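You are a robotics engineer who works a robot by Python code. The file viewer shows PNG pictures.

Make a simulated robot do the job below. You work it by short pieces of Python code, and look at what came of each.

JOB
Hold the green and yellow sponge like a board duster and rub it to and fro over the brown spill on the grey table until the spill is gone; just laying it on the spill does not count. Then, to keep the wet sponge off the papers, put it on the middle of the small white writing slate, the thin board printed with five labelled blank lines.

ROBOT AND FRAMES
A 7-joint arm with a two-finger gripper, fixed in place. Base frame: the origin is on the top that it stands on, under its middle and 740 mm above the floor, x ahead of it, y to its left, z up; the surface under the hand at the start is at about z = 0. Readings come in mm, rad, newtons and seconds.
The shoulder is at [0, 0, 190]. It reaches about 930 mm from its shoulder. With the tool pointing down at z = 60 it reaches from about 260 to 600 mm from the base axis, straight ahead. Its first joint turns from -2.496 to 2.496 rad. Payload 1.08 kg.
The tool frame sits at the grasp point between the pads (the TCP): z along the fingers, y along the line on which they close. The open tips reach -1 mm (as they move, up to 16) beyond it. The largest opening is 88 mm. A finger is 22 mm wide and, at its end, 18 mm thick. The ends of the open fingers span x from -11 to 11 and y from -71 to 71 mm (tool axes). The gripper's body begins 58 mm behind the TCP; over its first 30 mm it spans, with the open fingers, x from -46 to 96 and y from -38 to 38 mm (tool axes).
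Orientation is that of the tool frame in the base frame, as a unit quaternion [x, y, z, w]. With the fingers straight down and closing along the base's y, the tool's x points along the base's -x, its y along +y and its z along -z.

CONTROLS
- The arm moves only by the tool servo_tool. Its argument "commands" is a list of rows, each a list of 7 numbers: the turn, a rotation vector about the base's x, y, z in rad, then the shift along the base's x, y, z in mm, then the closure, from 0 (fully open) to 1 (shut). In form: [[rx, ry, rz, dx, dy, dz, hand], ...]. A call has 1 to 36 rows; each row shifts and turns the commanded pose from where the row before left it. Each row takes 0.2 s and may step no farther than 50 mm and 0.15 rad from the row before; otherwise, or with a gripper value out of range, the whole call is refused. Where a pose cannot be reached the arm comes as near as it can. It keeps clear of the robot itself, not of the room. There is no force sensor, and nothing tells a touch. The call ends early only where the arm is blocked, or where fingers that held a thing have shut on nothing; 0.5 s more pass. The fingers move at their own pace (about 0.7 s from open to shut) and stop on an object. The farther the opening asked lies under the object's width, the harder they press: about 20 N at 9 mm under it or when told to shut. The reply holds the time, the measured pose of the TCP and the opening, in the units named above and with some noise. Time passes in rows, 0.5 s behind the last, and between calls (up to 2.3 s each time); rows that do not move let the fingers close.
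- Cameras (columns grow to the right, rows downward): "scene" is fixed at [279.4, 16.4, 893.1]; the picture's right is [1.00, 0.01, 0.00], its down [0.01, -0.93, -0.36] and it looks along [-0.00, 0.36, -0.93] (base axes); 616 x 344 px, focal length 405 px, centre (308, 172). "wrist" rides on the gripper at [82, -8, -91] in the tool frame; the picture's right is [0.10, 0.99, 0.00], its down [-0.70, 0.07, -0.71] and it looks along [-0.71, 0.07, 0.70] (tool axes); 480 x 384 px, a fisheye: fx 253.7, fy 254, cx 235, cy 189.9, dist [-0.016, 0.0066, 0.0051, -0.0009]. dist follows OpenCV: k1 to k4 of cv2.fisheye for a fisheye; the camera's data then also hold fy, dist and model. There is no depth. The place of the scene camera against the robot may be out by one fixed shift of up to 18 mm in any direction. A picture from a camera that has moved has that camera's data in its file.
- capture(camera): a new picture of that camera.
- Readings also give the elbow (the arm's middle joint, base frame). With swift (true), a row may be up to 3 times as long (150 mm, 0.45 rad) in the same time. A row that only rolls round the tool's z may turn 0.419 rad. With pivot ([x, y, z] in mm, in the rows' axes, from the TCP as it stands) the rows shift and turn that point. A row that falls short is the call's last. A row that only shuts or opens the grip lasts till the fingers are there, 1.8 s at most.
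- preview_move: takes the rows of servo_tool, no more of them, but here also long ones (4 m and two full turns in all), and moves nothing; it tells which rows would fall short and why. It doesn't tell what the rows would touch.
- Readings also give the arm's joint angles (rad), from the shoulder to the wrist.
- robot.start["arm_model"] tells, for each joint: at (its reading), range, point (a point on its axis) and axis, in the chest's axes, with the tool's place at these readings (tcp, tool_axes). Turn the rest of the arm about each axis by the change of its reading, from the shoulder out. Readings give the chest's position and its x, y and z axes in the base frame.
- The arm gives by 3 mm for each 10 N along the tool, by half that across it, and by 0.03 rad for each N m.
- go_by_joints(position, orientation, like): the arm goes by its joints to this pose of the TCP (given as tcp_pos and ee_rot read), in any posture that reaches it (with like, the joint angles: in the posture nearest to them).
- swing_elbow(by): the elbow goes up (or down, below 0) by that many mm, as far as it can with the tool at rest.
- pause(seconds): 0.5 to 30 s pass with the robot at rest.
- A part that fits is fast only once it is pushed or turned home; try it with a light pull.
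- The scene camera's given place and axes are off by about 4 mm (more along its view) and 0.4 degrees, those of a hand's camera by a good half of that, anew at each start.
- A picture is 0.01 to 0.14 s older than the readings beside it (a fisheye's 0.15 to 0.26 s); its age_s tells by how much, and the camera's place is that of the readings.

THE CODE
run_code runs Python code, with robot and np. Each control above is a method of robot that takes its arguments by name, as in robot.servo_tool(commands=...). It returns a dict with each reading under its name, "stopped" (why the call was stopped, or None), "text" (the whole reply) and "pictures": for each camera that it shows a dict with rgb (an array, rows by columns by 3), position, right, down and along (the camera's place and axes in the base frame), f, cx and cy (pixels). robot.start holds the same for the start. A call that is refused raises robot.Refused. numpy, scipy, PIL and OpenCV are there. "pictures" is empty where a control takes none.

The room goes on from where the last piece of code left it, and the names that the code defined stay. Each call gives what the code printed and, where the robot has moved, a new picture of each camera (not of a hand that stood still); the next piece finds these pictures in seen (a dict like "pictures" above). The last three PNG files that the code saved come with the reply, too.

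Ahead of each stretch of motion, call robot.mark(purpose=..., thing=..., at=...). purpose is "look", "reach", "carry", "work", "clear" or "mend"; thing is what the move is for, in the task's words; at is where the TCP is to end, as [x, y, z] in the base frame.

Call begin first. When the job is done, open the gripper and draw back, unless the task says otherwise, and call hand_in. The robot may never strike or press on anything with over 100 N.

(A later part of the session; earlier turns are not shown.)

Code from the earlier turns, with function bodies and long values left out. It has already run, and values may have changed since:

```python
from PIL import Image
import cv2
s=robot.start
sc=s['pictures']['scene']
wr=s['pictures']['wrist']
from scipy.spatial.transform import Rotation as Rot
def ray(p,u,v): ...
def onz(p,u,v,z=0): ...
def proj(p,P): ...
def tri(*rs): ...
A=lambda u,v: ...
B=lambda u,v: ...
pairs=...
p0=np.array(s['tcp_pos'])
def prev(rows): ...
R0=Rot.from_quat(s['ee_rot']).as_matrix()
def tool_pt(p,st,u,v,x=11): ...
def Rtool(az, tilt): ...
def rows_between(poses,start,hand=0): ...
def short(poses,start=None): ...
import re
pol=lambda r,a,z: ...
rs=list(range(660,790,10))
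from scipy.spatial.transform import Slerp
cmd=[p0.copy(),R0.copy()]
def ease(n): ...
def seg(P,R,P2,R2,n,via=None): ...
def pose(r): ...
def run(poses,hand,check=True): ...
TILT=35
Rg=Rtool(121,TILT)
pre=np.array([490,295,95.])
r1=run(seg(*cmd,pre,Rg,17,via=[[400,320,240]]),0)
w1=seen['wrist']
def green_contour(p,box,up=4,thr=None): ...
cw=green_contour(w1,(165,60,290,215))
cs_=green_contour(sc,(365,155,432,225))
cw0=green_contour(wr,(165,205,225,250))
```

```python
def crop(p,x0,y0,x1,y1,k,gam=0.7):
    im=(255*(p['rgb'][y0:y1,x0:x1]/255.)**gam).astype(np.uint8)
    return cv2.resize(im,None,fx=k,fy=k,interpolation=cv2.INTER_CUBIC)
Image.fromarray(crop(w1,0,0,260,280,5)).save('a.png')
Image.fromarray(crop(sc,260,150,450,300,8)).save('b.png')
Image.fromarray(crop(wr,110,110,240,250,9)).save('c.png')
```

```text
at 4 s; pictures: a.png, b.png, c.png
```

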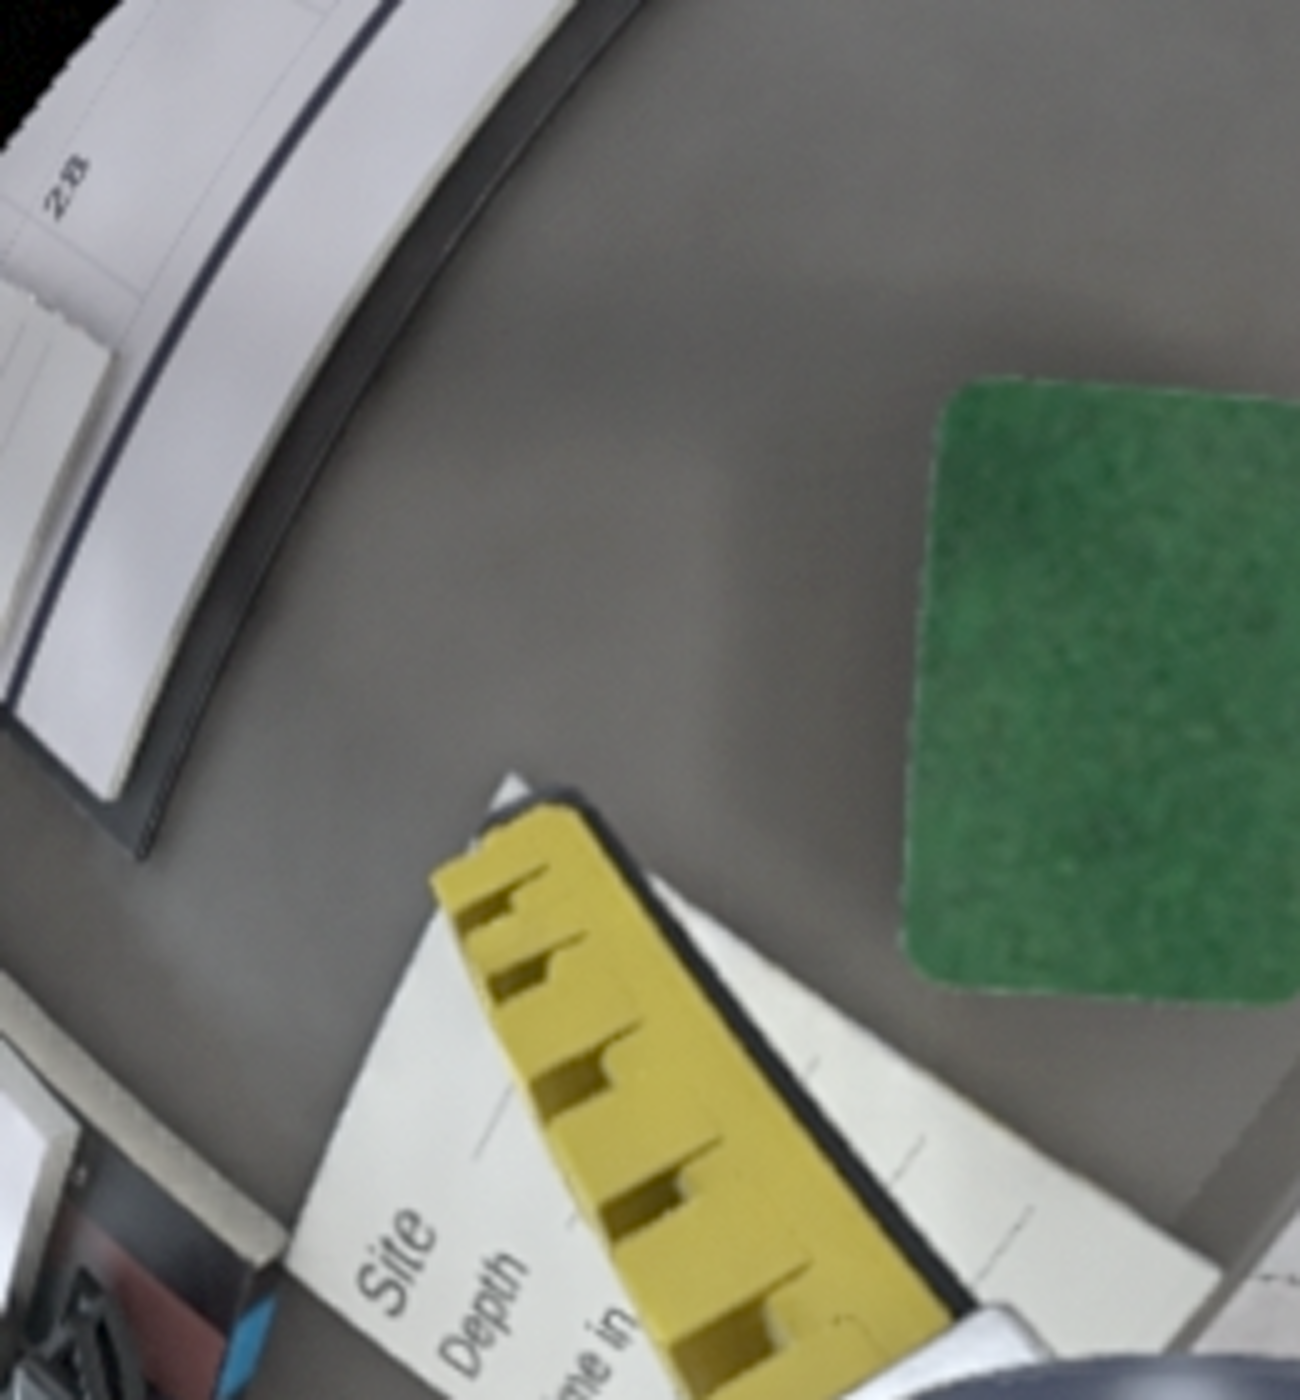

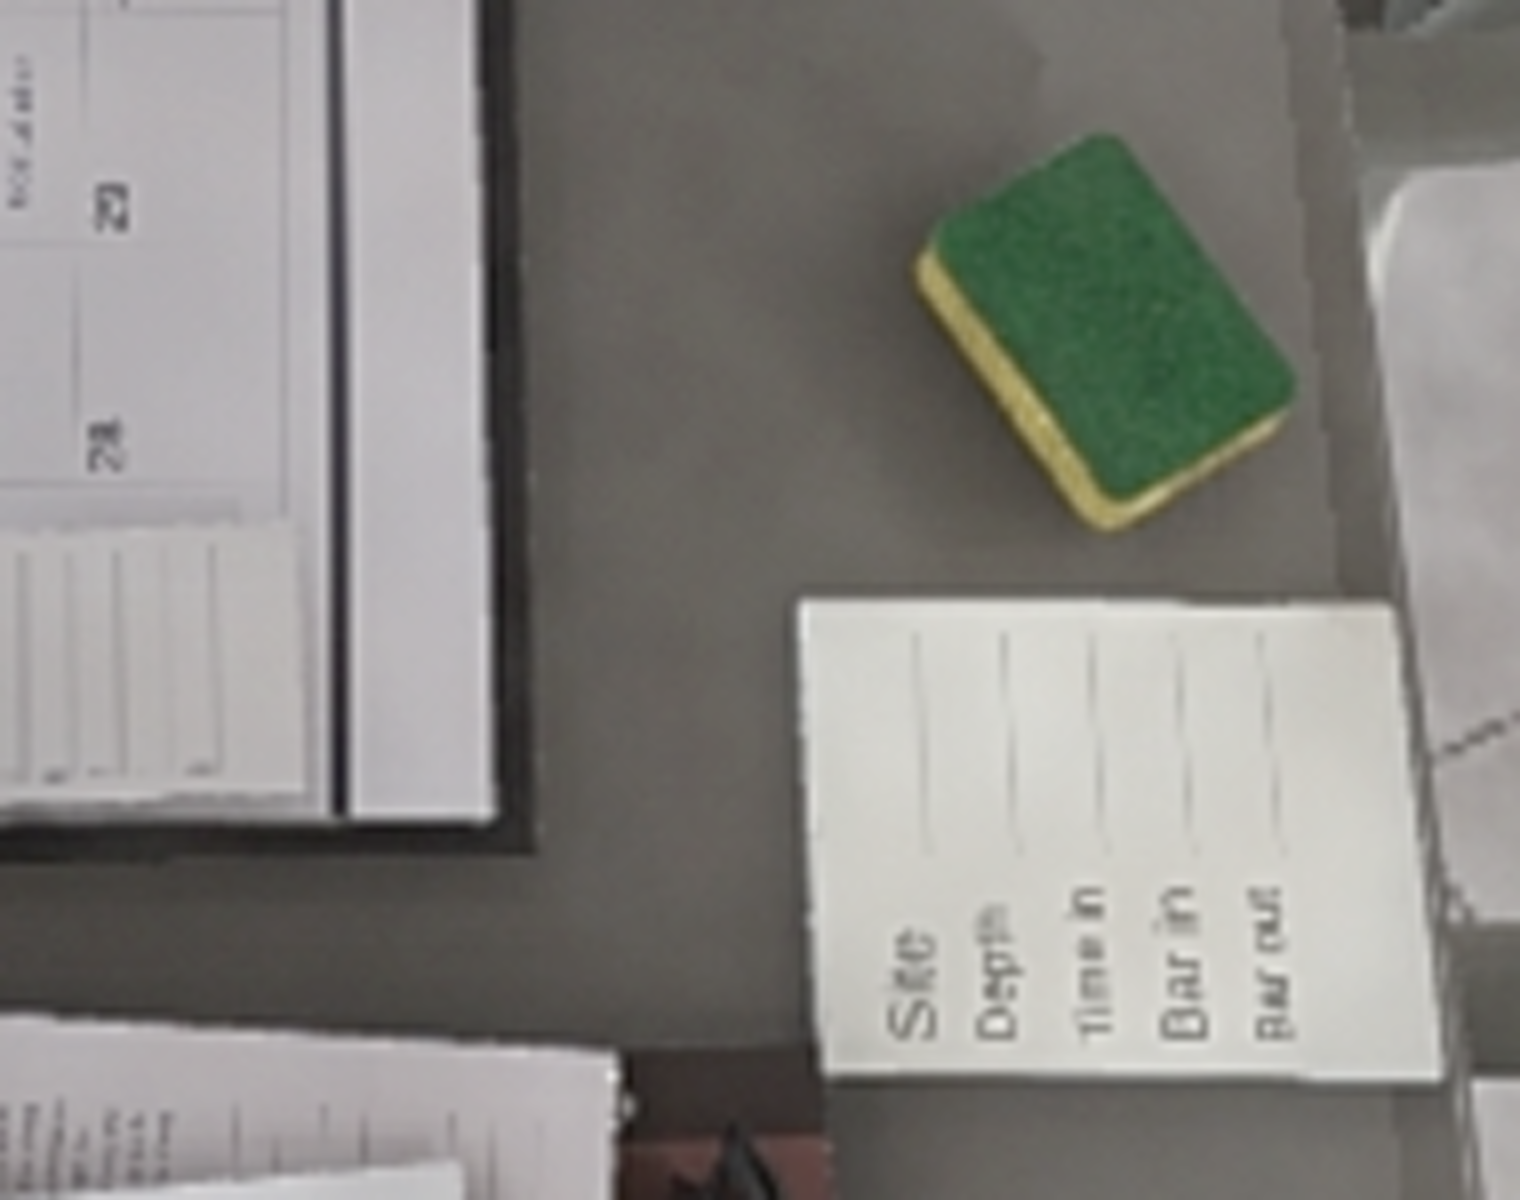

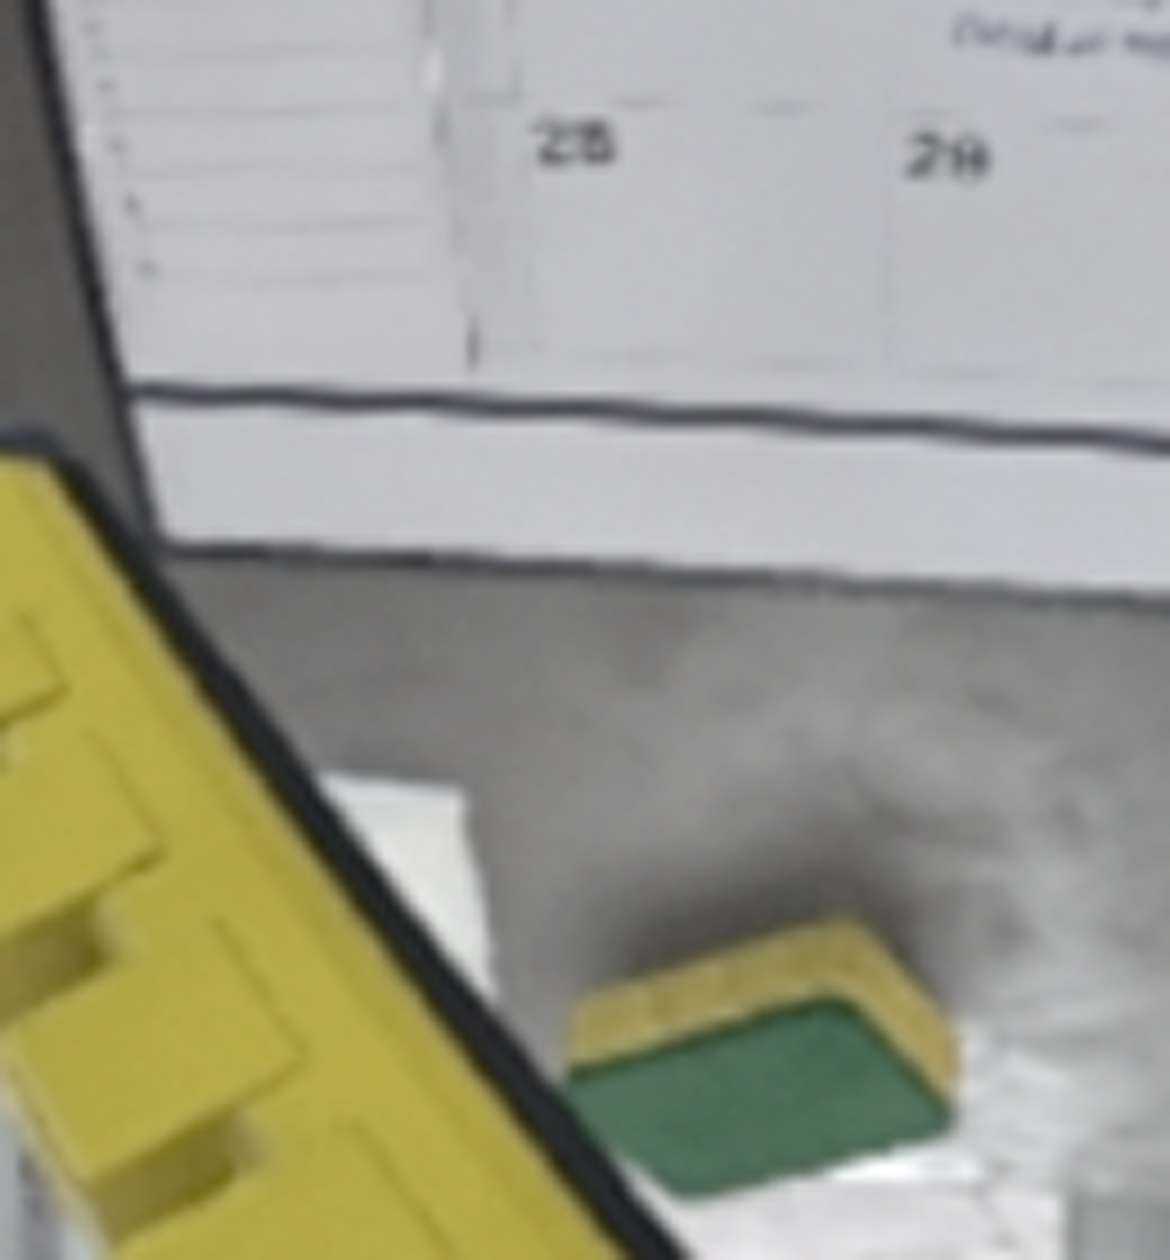

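```python
from scipy.optimize import least_squares
W1=lambda u,v:(u/5-.5,v/5-.5)
SC=lambda u,v:(260+u/8-.5,150+v/8-.5)
W0=lambda u,v:(110+u/9-.5,110+v/9-.5)
F={
'28':dict(sc=SC(107,446),w0=W0(577,143),w1=W1(67,186)),
'29':dict(sc=SC(113,208),w0=W0(948,157)),
'calw':dict(sc=SC(496,820),w0=W0(162,541),w1=W1(106,801)),
'calline':dict(sc=SC(341,817),w0=W0(128,391),w1=W1(8,706)),
'calk':dict(sc=SC(538,853),w1=W1(143,858)),
'todo':dict(sc=SC(296,517),w0=W0(470,368),w1=W1(110,348)),
'sl1':dict(sc=SC(798,599),w0=W0(464,789),w1=W1(512,769)),
'sl2':dict(sc=SC(1393,605),w1=W1(1221,1274)),
'sl4':dict(sc=SC(823,1073),w1=W1(285,1260)),
'l1':dict(sc=SC(931,853),w1=W1(473,1161)),
'l5':dict(sc=SC(1260,634),w1=W1(1033,1207)),
'l4':dict(sc=SC(1175,634),w1=W1(926,1135)),
'l3':dict(sc=SC(1089,633),w1=W1(818,1057)),
'S':dict(sc=SC(912,1020),w1=W1(382,1290)),
'D':dict(sc=SC(997,1024),w1=W1(463,1356)),
}
for k in ['21','30','8','9','7','book','book2','book3','brown']:
    F[k]=dict(sc=A(*pairs[k][0]),w0=A(*pairs[k][1]))
F['spg']=dict(sc=proj(sc,[480.42,312.25,28])[0],w1=proj(w1,[476.41,308.5,28])[0],w0=proj(wr,[475.4,313.4,28])[0])
def adj(p,dp,dr):
    q=dict(p);Rm=Rot.from_rotvec(dr).as_matrix();q['position']=p['position']+dp
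    for k in ['right','down','along']:q[k]=Rm@p[k]
    return q
R1=pose(r1)[1]
names=list(F)
def cams(x):
    return dict(sc=adj(sc,x[0:3],x[3:6]),w0=adj(wr,R0@x[6:9]+x[12:15],R0@x[9:12]+x[15:18]),w1=adj(w1,R1@x[6:9]+x[18:21],R1@x[9:12]+x[21:24]))
sig=np.array([8]*3+[.005]*3+[1.7]*3+[.003]*3+([.5]*3+[.002]*3)*2)
def res(x):
    C=cams(x);o=[x[:24]/sig]
    for i,k in enumerate(names):
        for c,uv in F[k].items(): o.append((proj(C[c],x[24+3*i:27+3*i])[0]-uv)/.4)
    return np.concatenate(o)
C0=cams(np.zeros(24))
x0=np.concatenate([np.zeros(24)]+[tri(*[ray(C0[c],*uv) for c,uv in F[k].items()])[0] for k in names])
sol=least_squares(res,x0,loss='soft_l1',x_scale=np.concatenate([sig,np.ones(len(x0)-24)]))
x=sol.x;print(sol.cost,x[0:3],np.degrees(x[3:6]),x[6:9],np.degrees(x[9:12]),x[12:15],np.degrees(x[15:18]),x[18:21],np.degrees(x[21:24]))
sd=np.sqrt(np.diag(np.linalg.inv(sol.jac.T@sol.jac)))
for i,k in enumerate(names):print(k,x[24+3*i:27+3*i],sd[24+3*i:27+3*i])
XB=x.copy();C=cams(x)
for z in [-12,-8,-4,0]:
    n=np.array([np.cos(np.radians(31.6)),np.sin(np.radians(31.6)),0]);c=x[-3:]
    print(z,[(round(float((onz(C[cn],*uv,z)-c)@n),1)) for cn,uv in [('w0',W0(700,953)),('sc',SC(1000,402))]])
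```

```text
12.547736302634517 [ -3.32  -0.31 -13.92] [ 0.23  0.08 -0.23] [ 1.96 -0.35  0.34] [0.28 0.03 0.06] [-0.03 -0.15  0.04] [-0.13 -0.   -0.04] [ 0.05  0.15 -0.01] [ 0.03 -0.01 -0.  ]
28 [194.41 275.56   5.75] [1.75 2.12 2.23]
29 [192.98 347.59   4.66] [1.87 2.11 2.54]
calw [302.7  173.03   6.04] [1.7  1.79 2.36]
calline [260.9  172.26   6.  ] [1.72 1.77 2.34]
calk [313.72 164.81  -1.27] [1.78 1.79 2.54]
todo [246.96 253.39  10.4 ] [1.77 1.96 2.21]
sl1 [387.01 234.56  -1.52] [1.65 1.73 2.42]
sl2 [550.84 233.88   0.72] [2.08 1.82 3.17]
sl4 [388.   107.56  -0.42] [1.68 1.78 2.57]
l1 [419.28 164.59   2.79] [1.63 1.76 2.52]
l5 [514.   225.26   1.66] [1.84 1.8  3.  ]
l4 [490.46 225.18   1.15] [1.74 1.78 2.93]
l3 [466.41 225.53   0.68] [1.68 1.77 2.84]
S [412.66 120.86   1.02] [1.65 1.77 2.52]
D [435.39 119.97   0.84] [1.66 1.79 2.55]
21 [134.99 274.78   5.62] [1.84 2.04 2.5 ]
30 [190.53 419.9    7.13] [1.93 2.31 2.75]
8 [ 15.47 344.12   6.2 ] [1.82 2.2  3.1 ]
9 [ 14.02 416.2    6.93] [1.86 2.32 3.43]
7 [ 17.12 272.14   5.4 ] [1.85 2.22 3.13]
book [169.25 671.08  38.07] [2.27 3.68 3.21]
book2 [  0.1  680.27  32.07] [2.28 4.67 4.31]
book3 [ -4.91 476.85  36.62] [1.93 2.64 4.12]
brown [240.49 669.43  23.3 ] [2.34 3.48 3.21]
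spg [474.4  309.82  27.08] [1.71 1.9  2.77]
-12 [-24.7, -29.3]
-8 [-28.6, -30.6]
-4 [-32.5, -31.9]
0 [-36.4, -33.3]
at 4 s; pictures: none, as the robot has not moved
```

```python
Rg=Rtool(121.6,TILT)
G=np.array([473.5,308.5,24.])
robot.mark(purpose='reach',thing='green and yellow sponge',at=G.tolist())
r2=run(seg(*cmd,G,Rg,7,via=[[476,305,62]]),0)
w2=robot.capture(camera='wrist')['pictures']['wrist']
H=0.45
r3=robot.servo_tool(commands=[[0,0,0,0,0,0,H]]);print(r3['text'])
Image.fromarray(crop(w2,0,0,480,384,2,0.8)).save('a.png')
```

```text
max step 16.495841694837107 0.002330233771290287
every row is in reach
clock: 5.7
tcp_pos: [475.8, 309.8, 24.1]
ee_rot: [0.467, 0.831, 0.148, -0.264]
gripper_width: 88.0
joint angles: [-0.588, 0.574, 0.176, 0.04, 0.634, 0.499, 1.136]
elbow: [376.1, 147.8, 281.3]
joints allow a turn about the tool's z of: [1.745, -4.363]
chest position: [-0.7, -1.0, 275.1]
chest axes: [[1.0, 0.0001, 0.0], [-0.0001, 1.0, 0.0], [0.0, 0.0, 1.0]]
err [2.3 1.3 0.1] [ 0.18  0.15 -0.26]
clock: 6.5
tcp_pos: [475.5, 309.6, 24.4]
ee_rot: [0.464, 0.833, 0.147, -0.263]
gripper_width: 51.1
joint angles: [-0.586, 0.576, 0.175, 0.037, 0.634, 0.504, 1.136]
elbow: [379.5, 147.8, 280.1]
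joints allow a turn about the tool's z of: [1.745, -4.363]
chest position: [-0.7, -1.0, 275.1]
chest axes: [[1.0, 0.0, 0.0], [0.0, 1.0, 0.0], [0.0, 0.0, 1.0]]
at 7 s; pictures: scene, wrist, a.png
```

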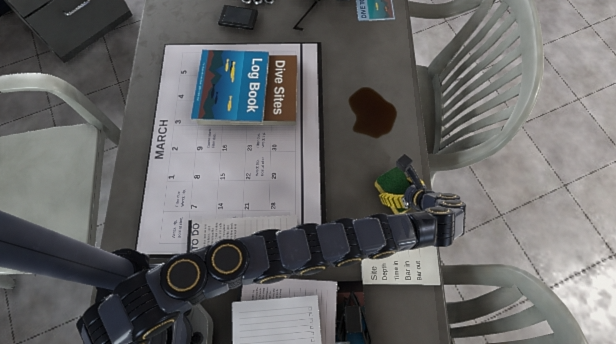

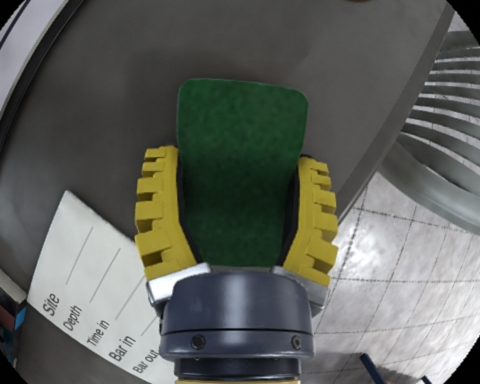

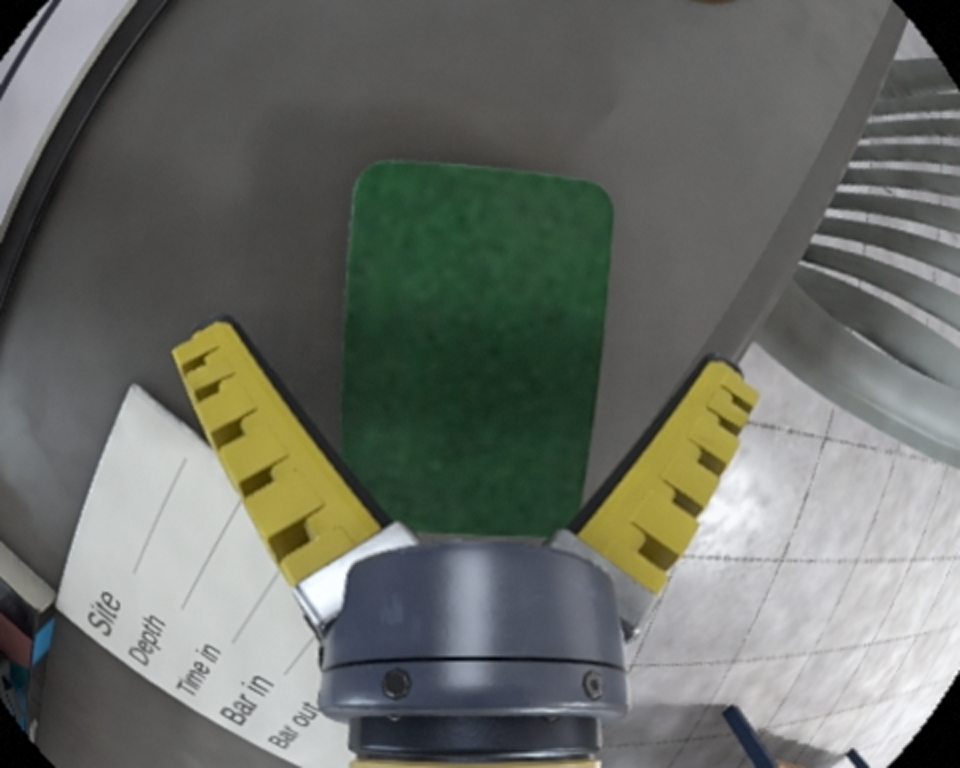

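```python
w3=seen['wrist']
Image.fromarray(crop(w3,110,50,370,330,4,0.7)).save('a.png')
def wcam(p,r):
    R=pose(r)[1];return adj(p,R@XB[6:9],R@XB[9:12])
def scam(p): return adj(p,XB[0:3],XB[3:6])
im=cv2.resize(sc['rgb'][75:150,335:410].astype(np.float32),None,fx=4,fy=4,interpolation=cv2.INTER_CUBIC)
m=(im[...,2]<48).astype(np.uint8)
c=max(cv2.findContours(m,cv2.RETR_EXTERNAL,cv2.CHAIN_APPROX_NONE)[0],key=cv2.contourArea)[:,0]
spill=np.array([onz(scam(sc),*((q+.5)/4-.5+[335,75]),-1)[:2] for q in c])
print(spill.min(0),spill.max(0),np.linalg.norm(spill,axis=1).min(),np.linalg.norm(spill,axis=1).max())
ang=np.degrees(np.arctan2(spill[:,1],spill[:,0]));print(ang.min(),ang.max())
def ortho(p,z=-1,x0=250,x1=620,y0=60,y1=720,k=2):
    X,Y=np.meshgrid(np.arange(x0,x1,1/k),np.arange(y1,y0,-1/k))
    uv=proj(p,np.stack([X.ravel(),Y.ravel(),np.full(X.size,z)],1)).astype(np.float32)
    return cv2.remap(p['rgb'],uv[:,0].reshape(X.shape),uv[:,1].reshape(X.shape),cv2.INTER_CUBIC)
o=ortho(scam(sc))
px=lambda P:np.int32(np.stack([(np.array(P)[:,0]-250)*2,(720-np.array(P)[:,1])*2],1))
for r in [600,650,700,750]: cv2.polylines(o,[px([pol(r,a,0) for a in range(20,80)])],False,(255,255,0),1)
def foot(P,az):
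    a=np.radians(az);h=np.array([np.cos(a),np.sin(a)]);n=np.array([-h[1],h[0]])
    return np.array([P[:2]+47*i*h+32*j*n for i,j in [(1,1),(1,-1),(-1,-1),(-1,1)]])
for r,a in [(702,43),(702,58),(640,43),(640,57)]:
    f=foot(pol(r,a,0),64);print(f.min(0),f.max(0));cv2.polylines(o,[px(f)],True,(0,255,0),1)
Image.fromarray(o).save('b.png')
```

```text
[371.06 448.29] [489.1  591.91] 602.4707019790231 729.1595073597161
44.863792899521044 56.38954929029533
[464.05 422.49] [562.78 535.03]
[322.64 539.06] [421.37 651.6 ]
[418.7  380.21] [517.43 492.75]
[299.2  480.48] [397.93 593.02]
at 7 s; pictures: a.png, b.png
```

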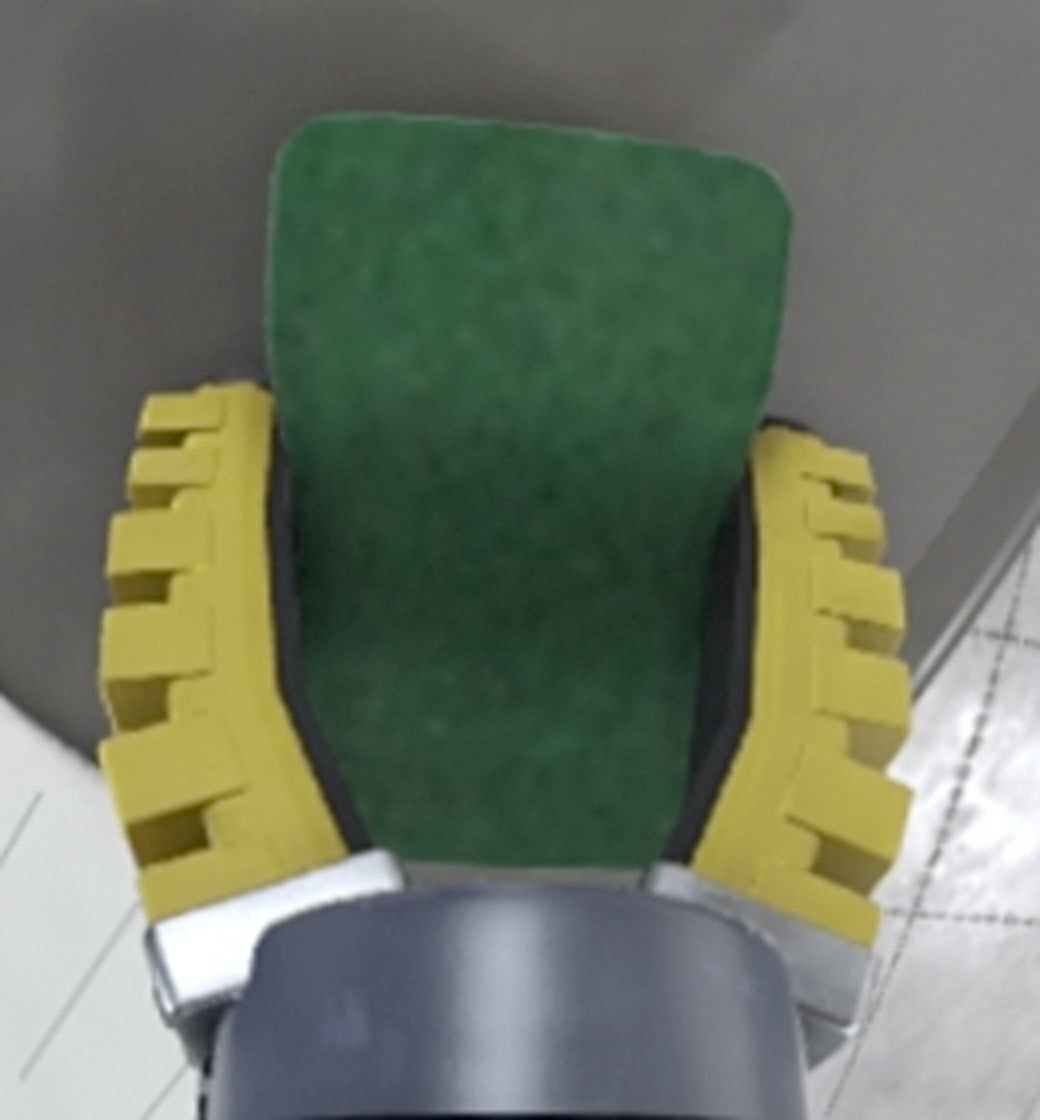

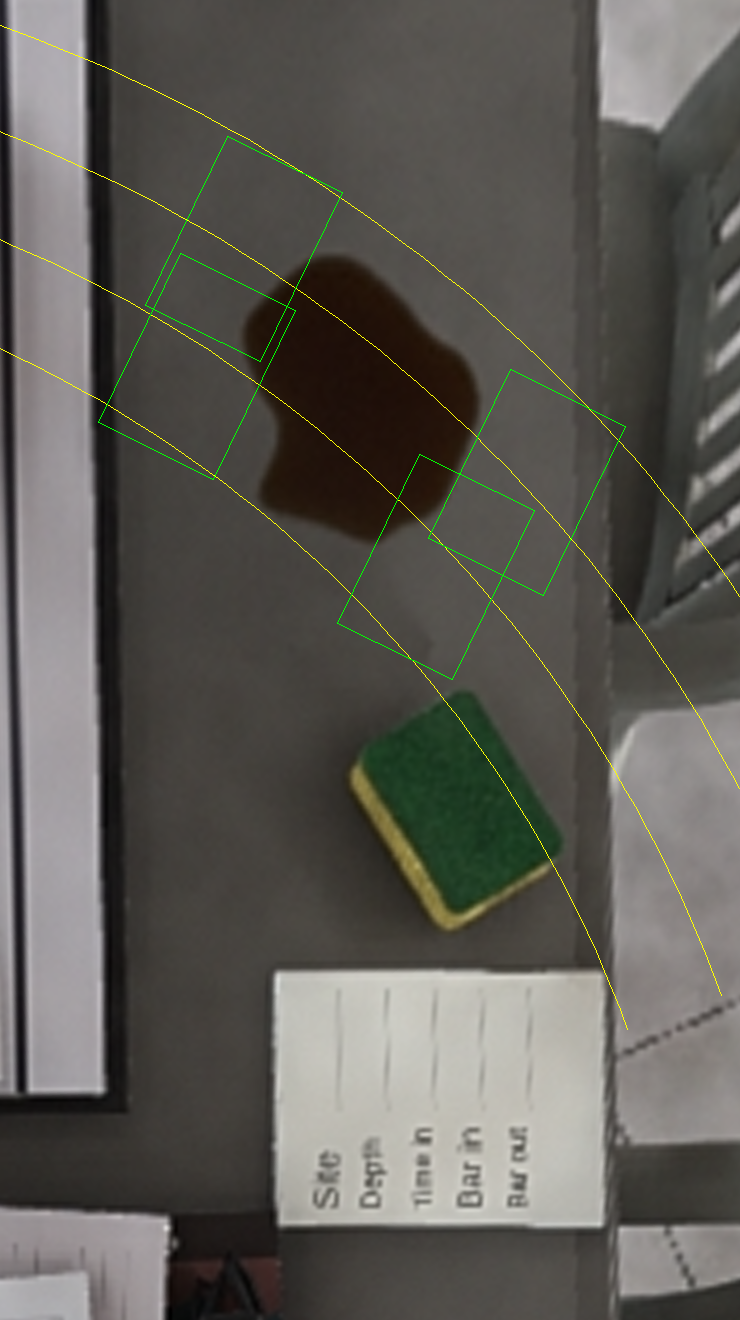

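```python
H=0.54
ZW=21.5
def wp(r,a,z=None): return (pol(r,a,ZW if z is None else z),Rtool(a+11,TILT))
P,R=wp(636,45)
robot.mark(purpose='carry',thing='green and yellow sponge',at=P.tolist())
r4=run(seg(*cmd,P,R,14,via=[cmd[0]+[0,0,55],P+[0,0,55]]),H)
```

```text
max step 23.63325611198896 0.12738611283053775
every row is in reach
clock: 8.8
tcp_pos: [455.9, 430.1, 52.6]
ee_rot: [0.775, 0.555, 0.243, -0.178]
gripper_width: 41.6
joint angles: [-0.782, 0.449, 0.115, 0.239, 0.789, 0.157, 1.794]
elbow: [310.6, 235.6, 355.5]
joints allow a turn about the tool's z of: [1.222, -5.585]
chest position: [-0.7, -1.0, 275.1]
chest axes: [[1.0, 0.0, 0.0], [0.0, 1.0, 0.0], [0.0, 0.0, 1.0]]
stopped in row 10: the held thing left the tool; the commanded pose is now the measured one
err [  6.18 -19.62  31.1 ] [ 0.22  0.29 15.33]
at 9 s; pictures: scene, wrist
```

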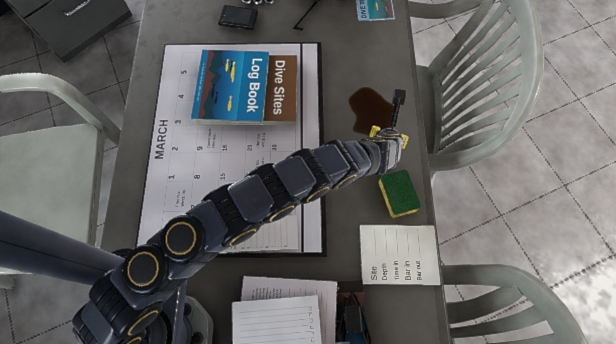

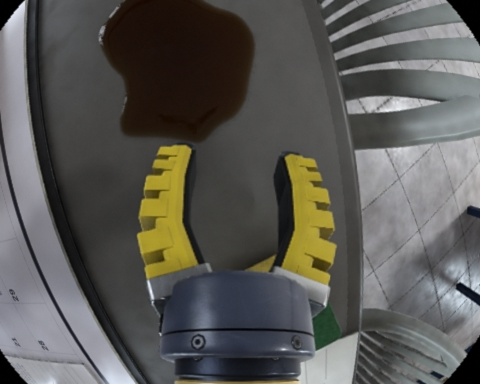

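```python
w4=seen['wrist'];s4=seen['scene']
cmd[:]=list(pose(r4))
Image.fromarray(crop(w4,110,50,370,330,4,0.7)).save('a.png')
Image.fromarray(np.hstack([crop(sc,350,80,450,240,7),crop(s4,350,80,450,240,7)])).save('b.png')
def fit(p,box,z,cam):
    c=green_contour(p,box);pts=np.array([onz(cam,u,v,z)[:2] for u,v in c],np.float32)
    rr=cv2.minAreaRect(pts);return np.array(rr[0]),np.array(rr[1]),round(rr[2],1)
print(fit(sc,(365,155,432,225),27,scam(sc)),fit(s4,(365,160,432,225),27,scam(s4)))
for z in [20,24,28,32]:
    print(z,fit(w1,(165,60,290,215),z,wcam(w1,r1)),fit(w2,(160,60,320,275),z,wcam(w2,r2)))
```

```text
(array([474.2 , 310.41]), array([63.12, 93.4 ]), 31.8) (array([476.58, 304.98]), array([62.9 , 93.05]), 16.5)
20 (array([474.32, 309.73]), array([67.14, 98.07]), 31.7) (array([474.53, 309.26]), array([67.58, 98.82]), 31.9)
24 (array([474.34, 309.62]), array([65.79, 96.09]), 31.7) (array([474.02, 309.55]), array([65.45, 95.7 ]), 31.9)
28 (array([474.35, 309.52]), array([64.43, 94.11]), 31.7) (array([473.5 , 309.84]), array([63.32, 92.59]), 31.9)
32 (array([474.36, 309.42]), array([63.08, 92.13]), 31.7) (array([472.98, 310.13]), array([61.19, 89.47]), 31.9)
at 9 s; pictures: a.png, b.png
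```

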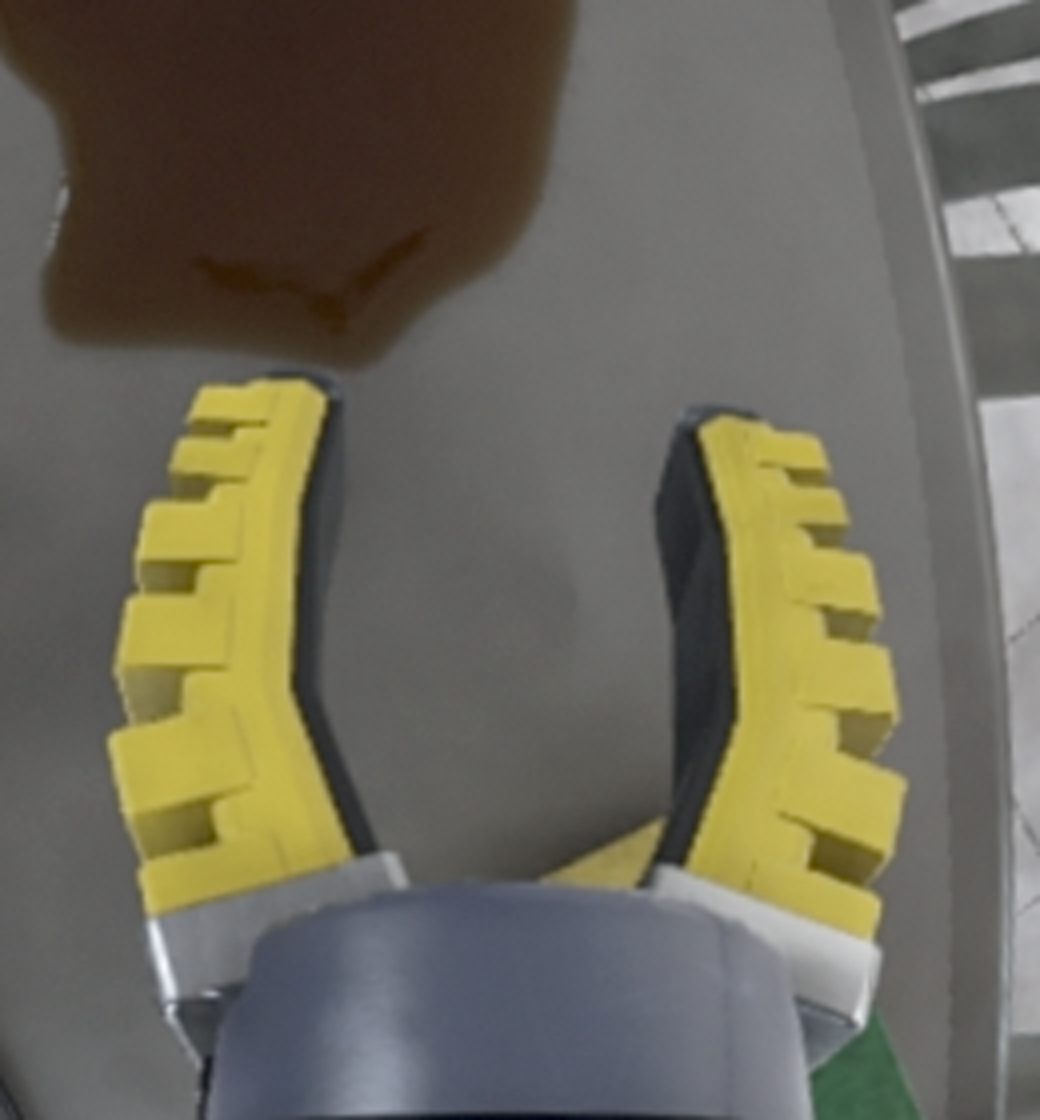

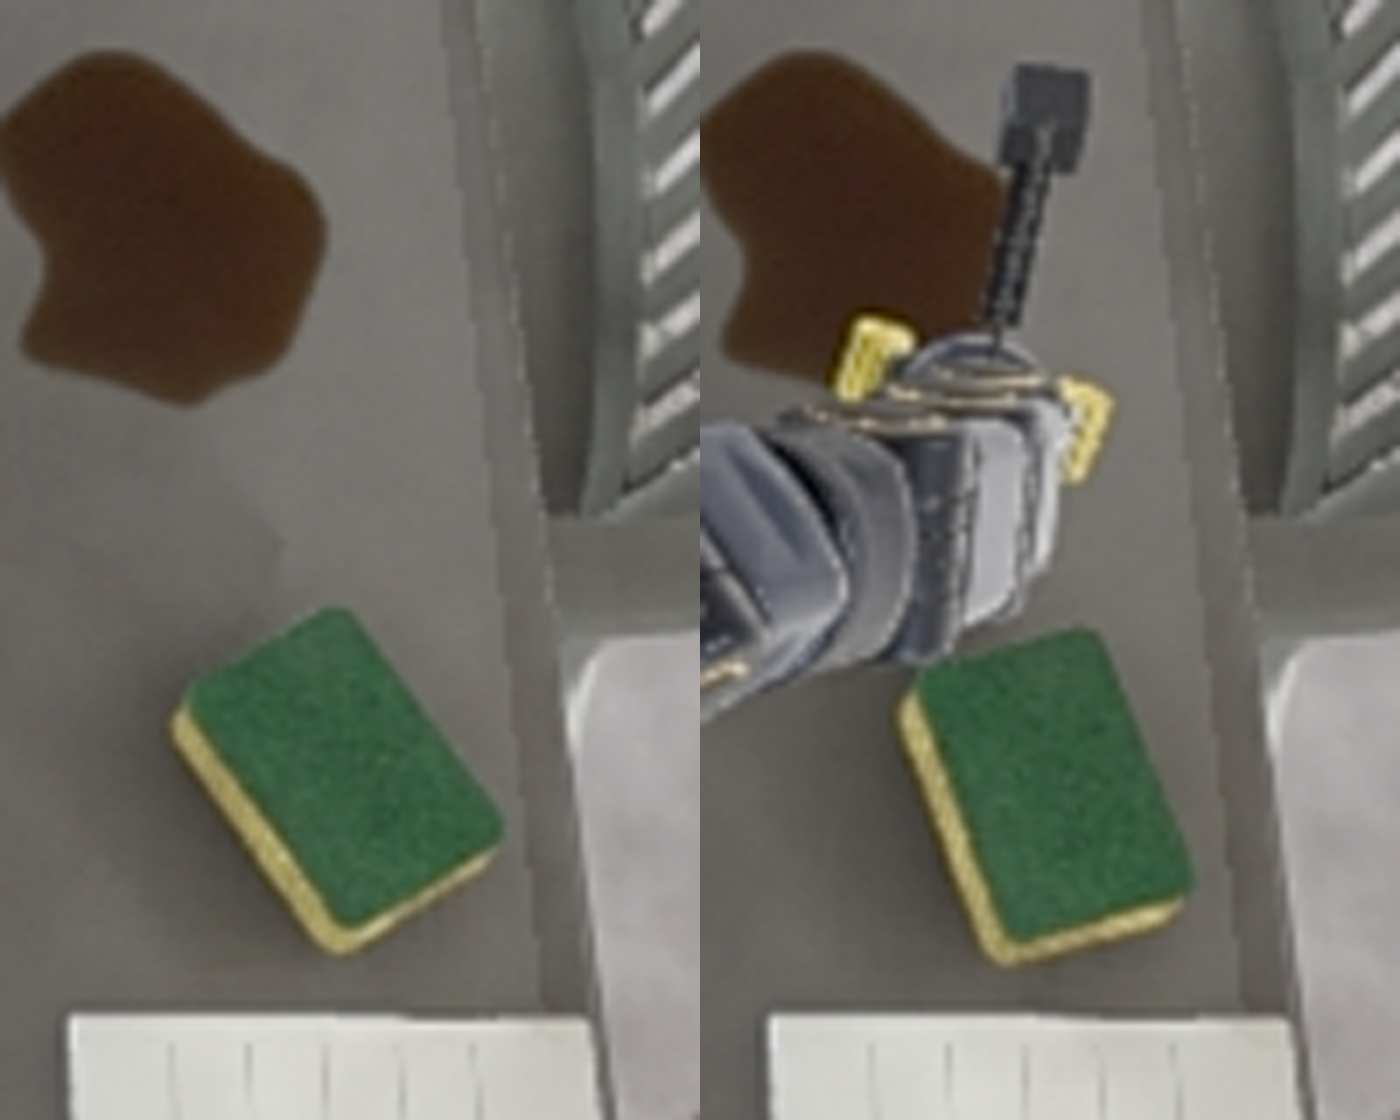

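```python
Q=lambda u,v:(110+u/4-.5,50+v/4-.5)
for nm,cam in [('raw',w4),('adj',wcam(w4,r4))]:
    print(nm)
    for k,uv,xx in [('Lj1',(315,685),11),('Lj2',(322,497),11),('Ltip',(338,382),11),('Ltiplow',(345,470),-11),('Rj1',(717,712),11),('Rj2',(708,535),11),('Rtip',(688,412),11),('Rtiplow',(656,500),-11),('Rj2low',(672,615),-11)]:
        t=tool_pt(cam,r4,*Q(*uv),xx);print(k,t,'world dz',(Rg@t)[2].round(1))
print('w3')
for k,uv,xx in [('Ltip',(278,378),11),('Rtip',(750,418),11),('Lj1',(300,688),11),('Rj1',(730,712),11)]:
    t=tool_pt(wcam(w3,r3),r3,*Q(*uv),xx);print(k,t,(Rg@t)[2].round(1))
# table height from the spill outline: w4 against scene
from scipy.spatial import cKDTree
im=cv2.GaussianBlur(cv2.resize(w4['rgb'][0:143,90:270].astype(np.float32),None,fx=2,fy=2,interpolation=cv2.INTER_CUBIC),(0,0),1.5)
m=(im[...,2]/im[...,0]<0.75).astype(np.uint8)
c=max(cv2.findContours(m,cv2.RETR_EXTERNAL,cv2.CHAIN_APPROX_NONE)[0],key=cv2.contourArea)[:,0]
c=c[(c[:,1]>2)&(c[:,1]<283)][::3]
T=cKDTree(spill)
for z in [-8,-6,-4,-2,0,2,4]:
    pts=np.array([onz(wcam(w4,r4),*((q+.5)/2-.5+[90,0]),z)[:2] for q in c])
    so=least_squares(lambda d:T.query(pts+d)[0],[0.1,0.1],diff_step=None,loss='soft_l1')
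    print(z,so.x,np.sqrt(np.mean(so.fun**2)).round(2))
```

```text
raw
Lj1 [ 11.   -17.98 -37.15] world dz 36.7
Lj2 [ 11.   -20.31 -12.62] world dz 16.6
Ltip [ 11.   -21.12   8.12] world dz -0.3
Ltiplow [-11.   -21.32  17.7 ] world dz -20.8
Rj1 [ 11.    18.17 -37.55] world dz 37.1
Rj2 [ 11.    20.71 -14.07] world dz 17.8
Rtip [11.   21.64  7.9 ] world dz -0.2
Rtiplow [-11.    23.09  16.31] world dz -19.7
Rj2low [-11.    22.72  -5.74] world dz -1.6
adj
Lj1 [ 11.   -18.93 -35.29] world dz 35.2
Lj2 [ 11.   -21.46 -10.06] world dz 14.6
Ltip [ 11.   -22.4   11.28] world dz -2.9
Ltiplow [-11.   -22.59  20.42] world dz -23.0
Rj1 [ 11.    18.22 -35.55] world dz 35.4
Rj2 [ 11.    20.72 -11.39] world dz 15.6
Rtip [11.   21.57 11.22] world dz -2.9
Rtiplow [-11.    22.79  19.17] world dz -22.0
Rj2low [-11.    22.52  -3.37] world dz -3.6
w3
Ltip [ 11.   -29.89  11.46] -3.1
Rtip [11.   30.57 11.55] -3.1
Lj1 [ 11.   -19.99 -36.17] 35.9
Rj1 [ 11.    20.14 -35.83] 35.7
-8 [-5.62 -7.54] 1.18
-6 [-5.68 -7.13] 1.37
-4 [-5.63 -6.84] 1.77
-2 [-5.87 -6.71] 2.24
0 [-6.16 -6.69] 2.75
2 [-6.47 -6.74] 3.31
4 [-6.87 -6.63] 3.85
at 9 s; pictures: none, as the robot has not moved
```

```python
r5=robot.capture(camera='wrist');w5=r5['pictures']['wrist'];print(r5['text']);print(w4['position'],w5['position'])
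from scipy.ndimage import map_coordinates
def edge_pts(p,P,Qq,n=40,half=5,ch=None):
    g=p['rgb'].astype(float).mean(2) if ch is None else ch(p['rgb'].astype(float))
    P,Qq=np.array(P,float),np.array(Qq,float);out=[]
    for t in np.linspace(0,1,n):
        X=P+(Qq-P)*t;a,b=proj(p,[X,X+(Qq-P)*.01]);d=(b-a)/np.linalg.norm(b-a);nn=np.array([-d[1],d[0]])
        ss=np.arange(-half,half+.01,.25);q=a+ss[:,None]*nn
        if q[:,0].min()<2 or q[:,1].min()<2 or q[:,0].max()>g.shape[1]-3 or q[:,1].max()>g.shape[0]-3: continue
        pr=np.mean([map_coordinates(g,[(q+k*d)[:,1],(q+k*d)[:,0]],order=3) for k in (-1,0,1)],0)
        gr=np.abs(np.gradient(pr));i=gr.argmax();w=np.clip(gr-.5*gr[i],0,None)*(np.abs(ss-ss[i])<1.6)
        out.append(a+nn*(w@ss/w.sum()))
    return np.array(out)
V={'sc':scam(sc),'w0':wcam(wr,s),'w1':wcam(w1,r1),'w2':wcam(w2,r2),'w5':wcam(w5,r4)}
def show(name,P,Qq,axis,views,zs):
    print(name)
    for v in views:
        e=edge_pts(V[v],P,Qq,n=15,half=5 if v in('w1','w2','w5') else 2.5)
        if len(e): print('  ',v,len(e),np.array([np.median([onz(V[v],*q,z)[axis] for q in e]) for z in zs]))
zs=[-8,-4,0,4]
show('slate -x edge',[387.5,115,0],[387.5,170,0],0,['sc','w1','w2'],zs)
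show('slate -y edge',[395,107.5,0],[440,107.5,0],1,['sc','w1','w2'],zs)
show('slate +y edge',[392,234.5,0],[420,234.5,0],1,['sc','w2'],zs)
show('slate +y edge',[440,234.5,0],[540,234,0],1,['sc','w1'],zs)
show('slate -x edge top',[387,212,0],[387,230,0],0,['sc','w0','w2'],zs)
Image.fromarray(np.hstack([(255*(ortho(V[v],0,y1=620,k=1.4,x0=270,x1=590)/255.)**.7).astype(np.uint8) for v in ['sc','w1','w2','w5']])).save('a.png')
```

```text
taken
[452.9 446.7 174.5] [452.9 446.7 174.5]
slate -x edge
   sc 15 [388.15 387.64 387.14 386.63]
   w1 15 [384.59 386.19 387.79 389.38]
   w2 15 [384.47 386.38 388.28 390.19]
slate -y edge
   sc 15 [108.46 108.04 107.62 107.21]
   w1 15 [ 98.85 102.49 106.12 109.76]
   w2 15 [ 97.33 103.05 108.76 114.48]
slate +y edge
   sc 15 [236.5  235.5  234.51 233.51]
   w2 15 [231.17 233.43 235.68 237.94]
slate +y edge
   sc 15 [236.55 235.56 234.57 233.57]
   w1 15 [231.55 232.84 234.14 235.43]
slate -x edge top
   sc 15 [387.62 387.12 386.62 386.12]
   w0 15 [393.62 389.19 384.76 380.34]
   w2 15 [384.34 386.25 388.16 390.07]
at 9 s; pictures: a.png
```

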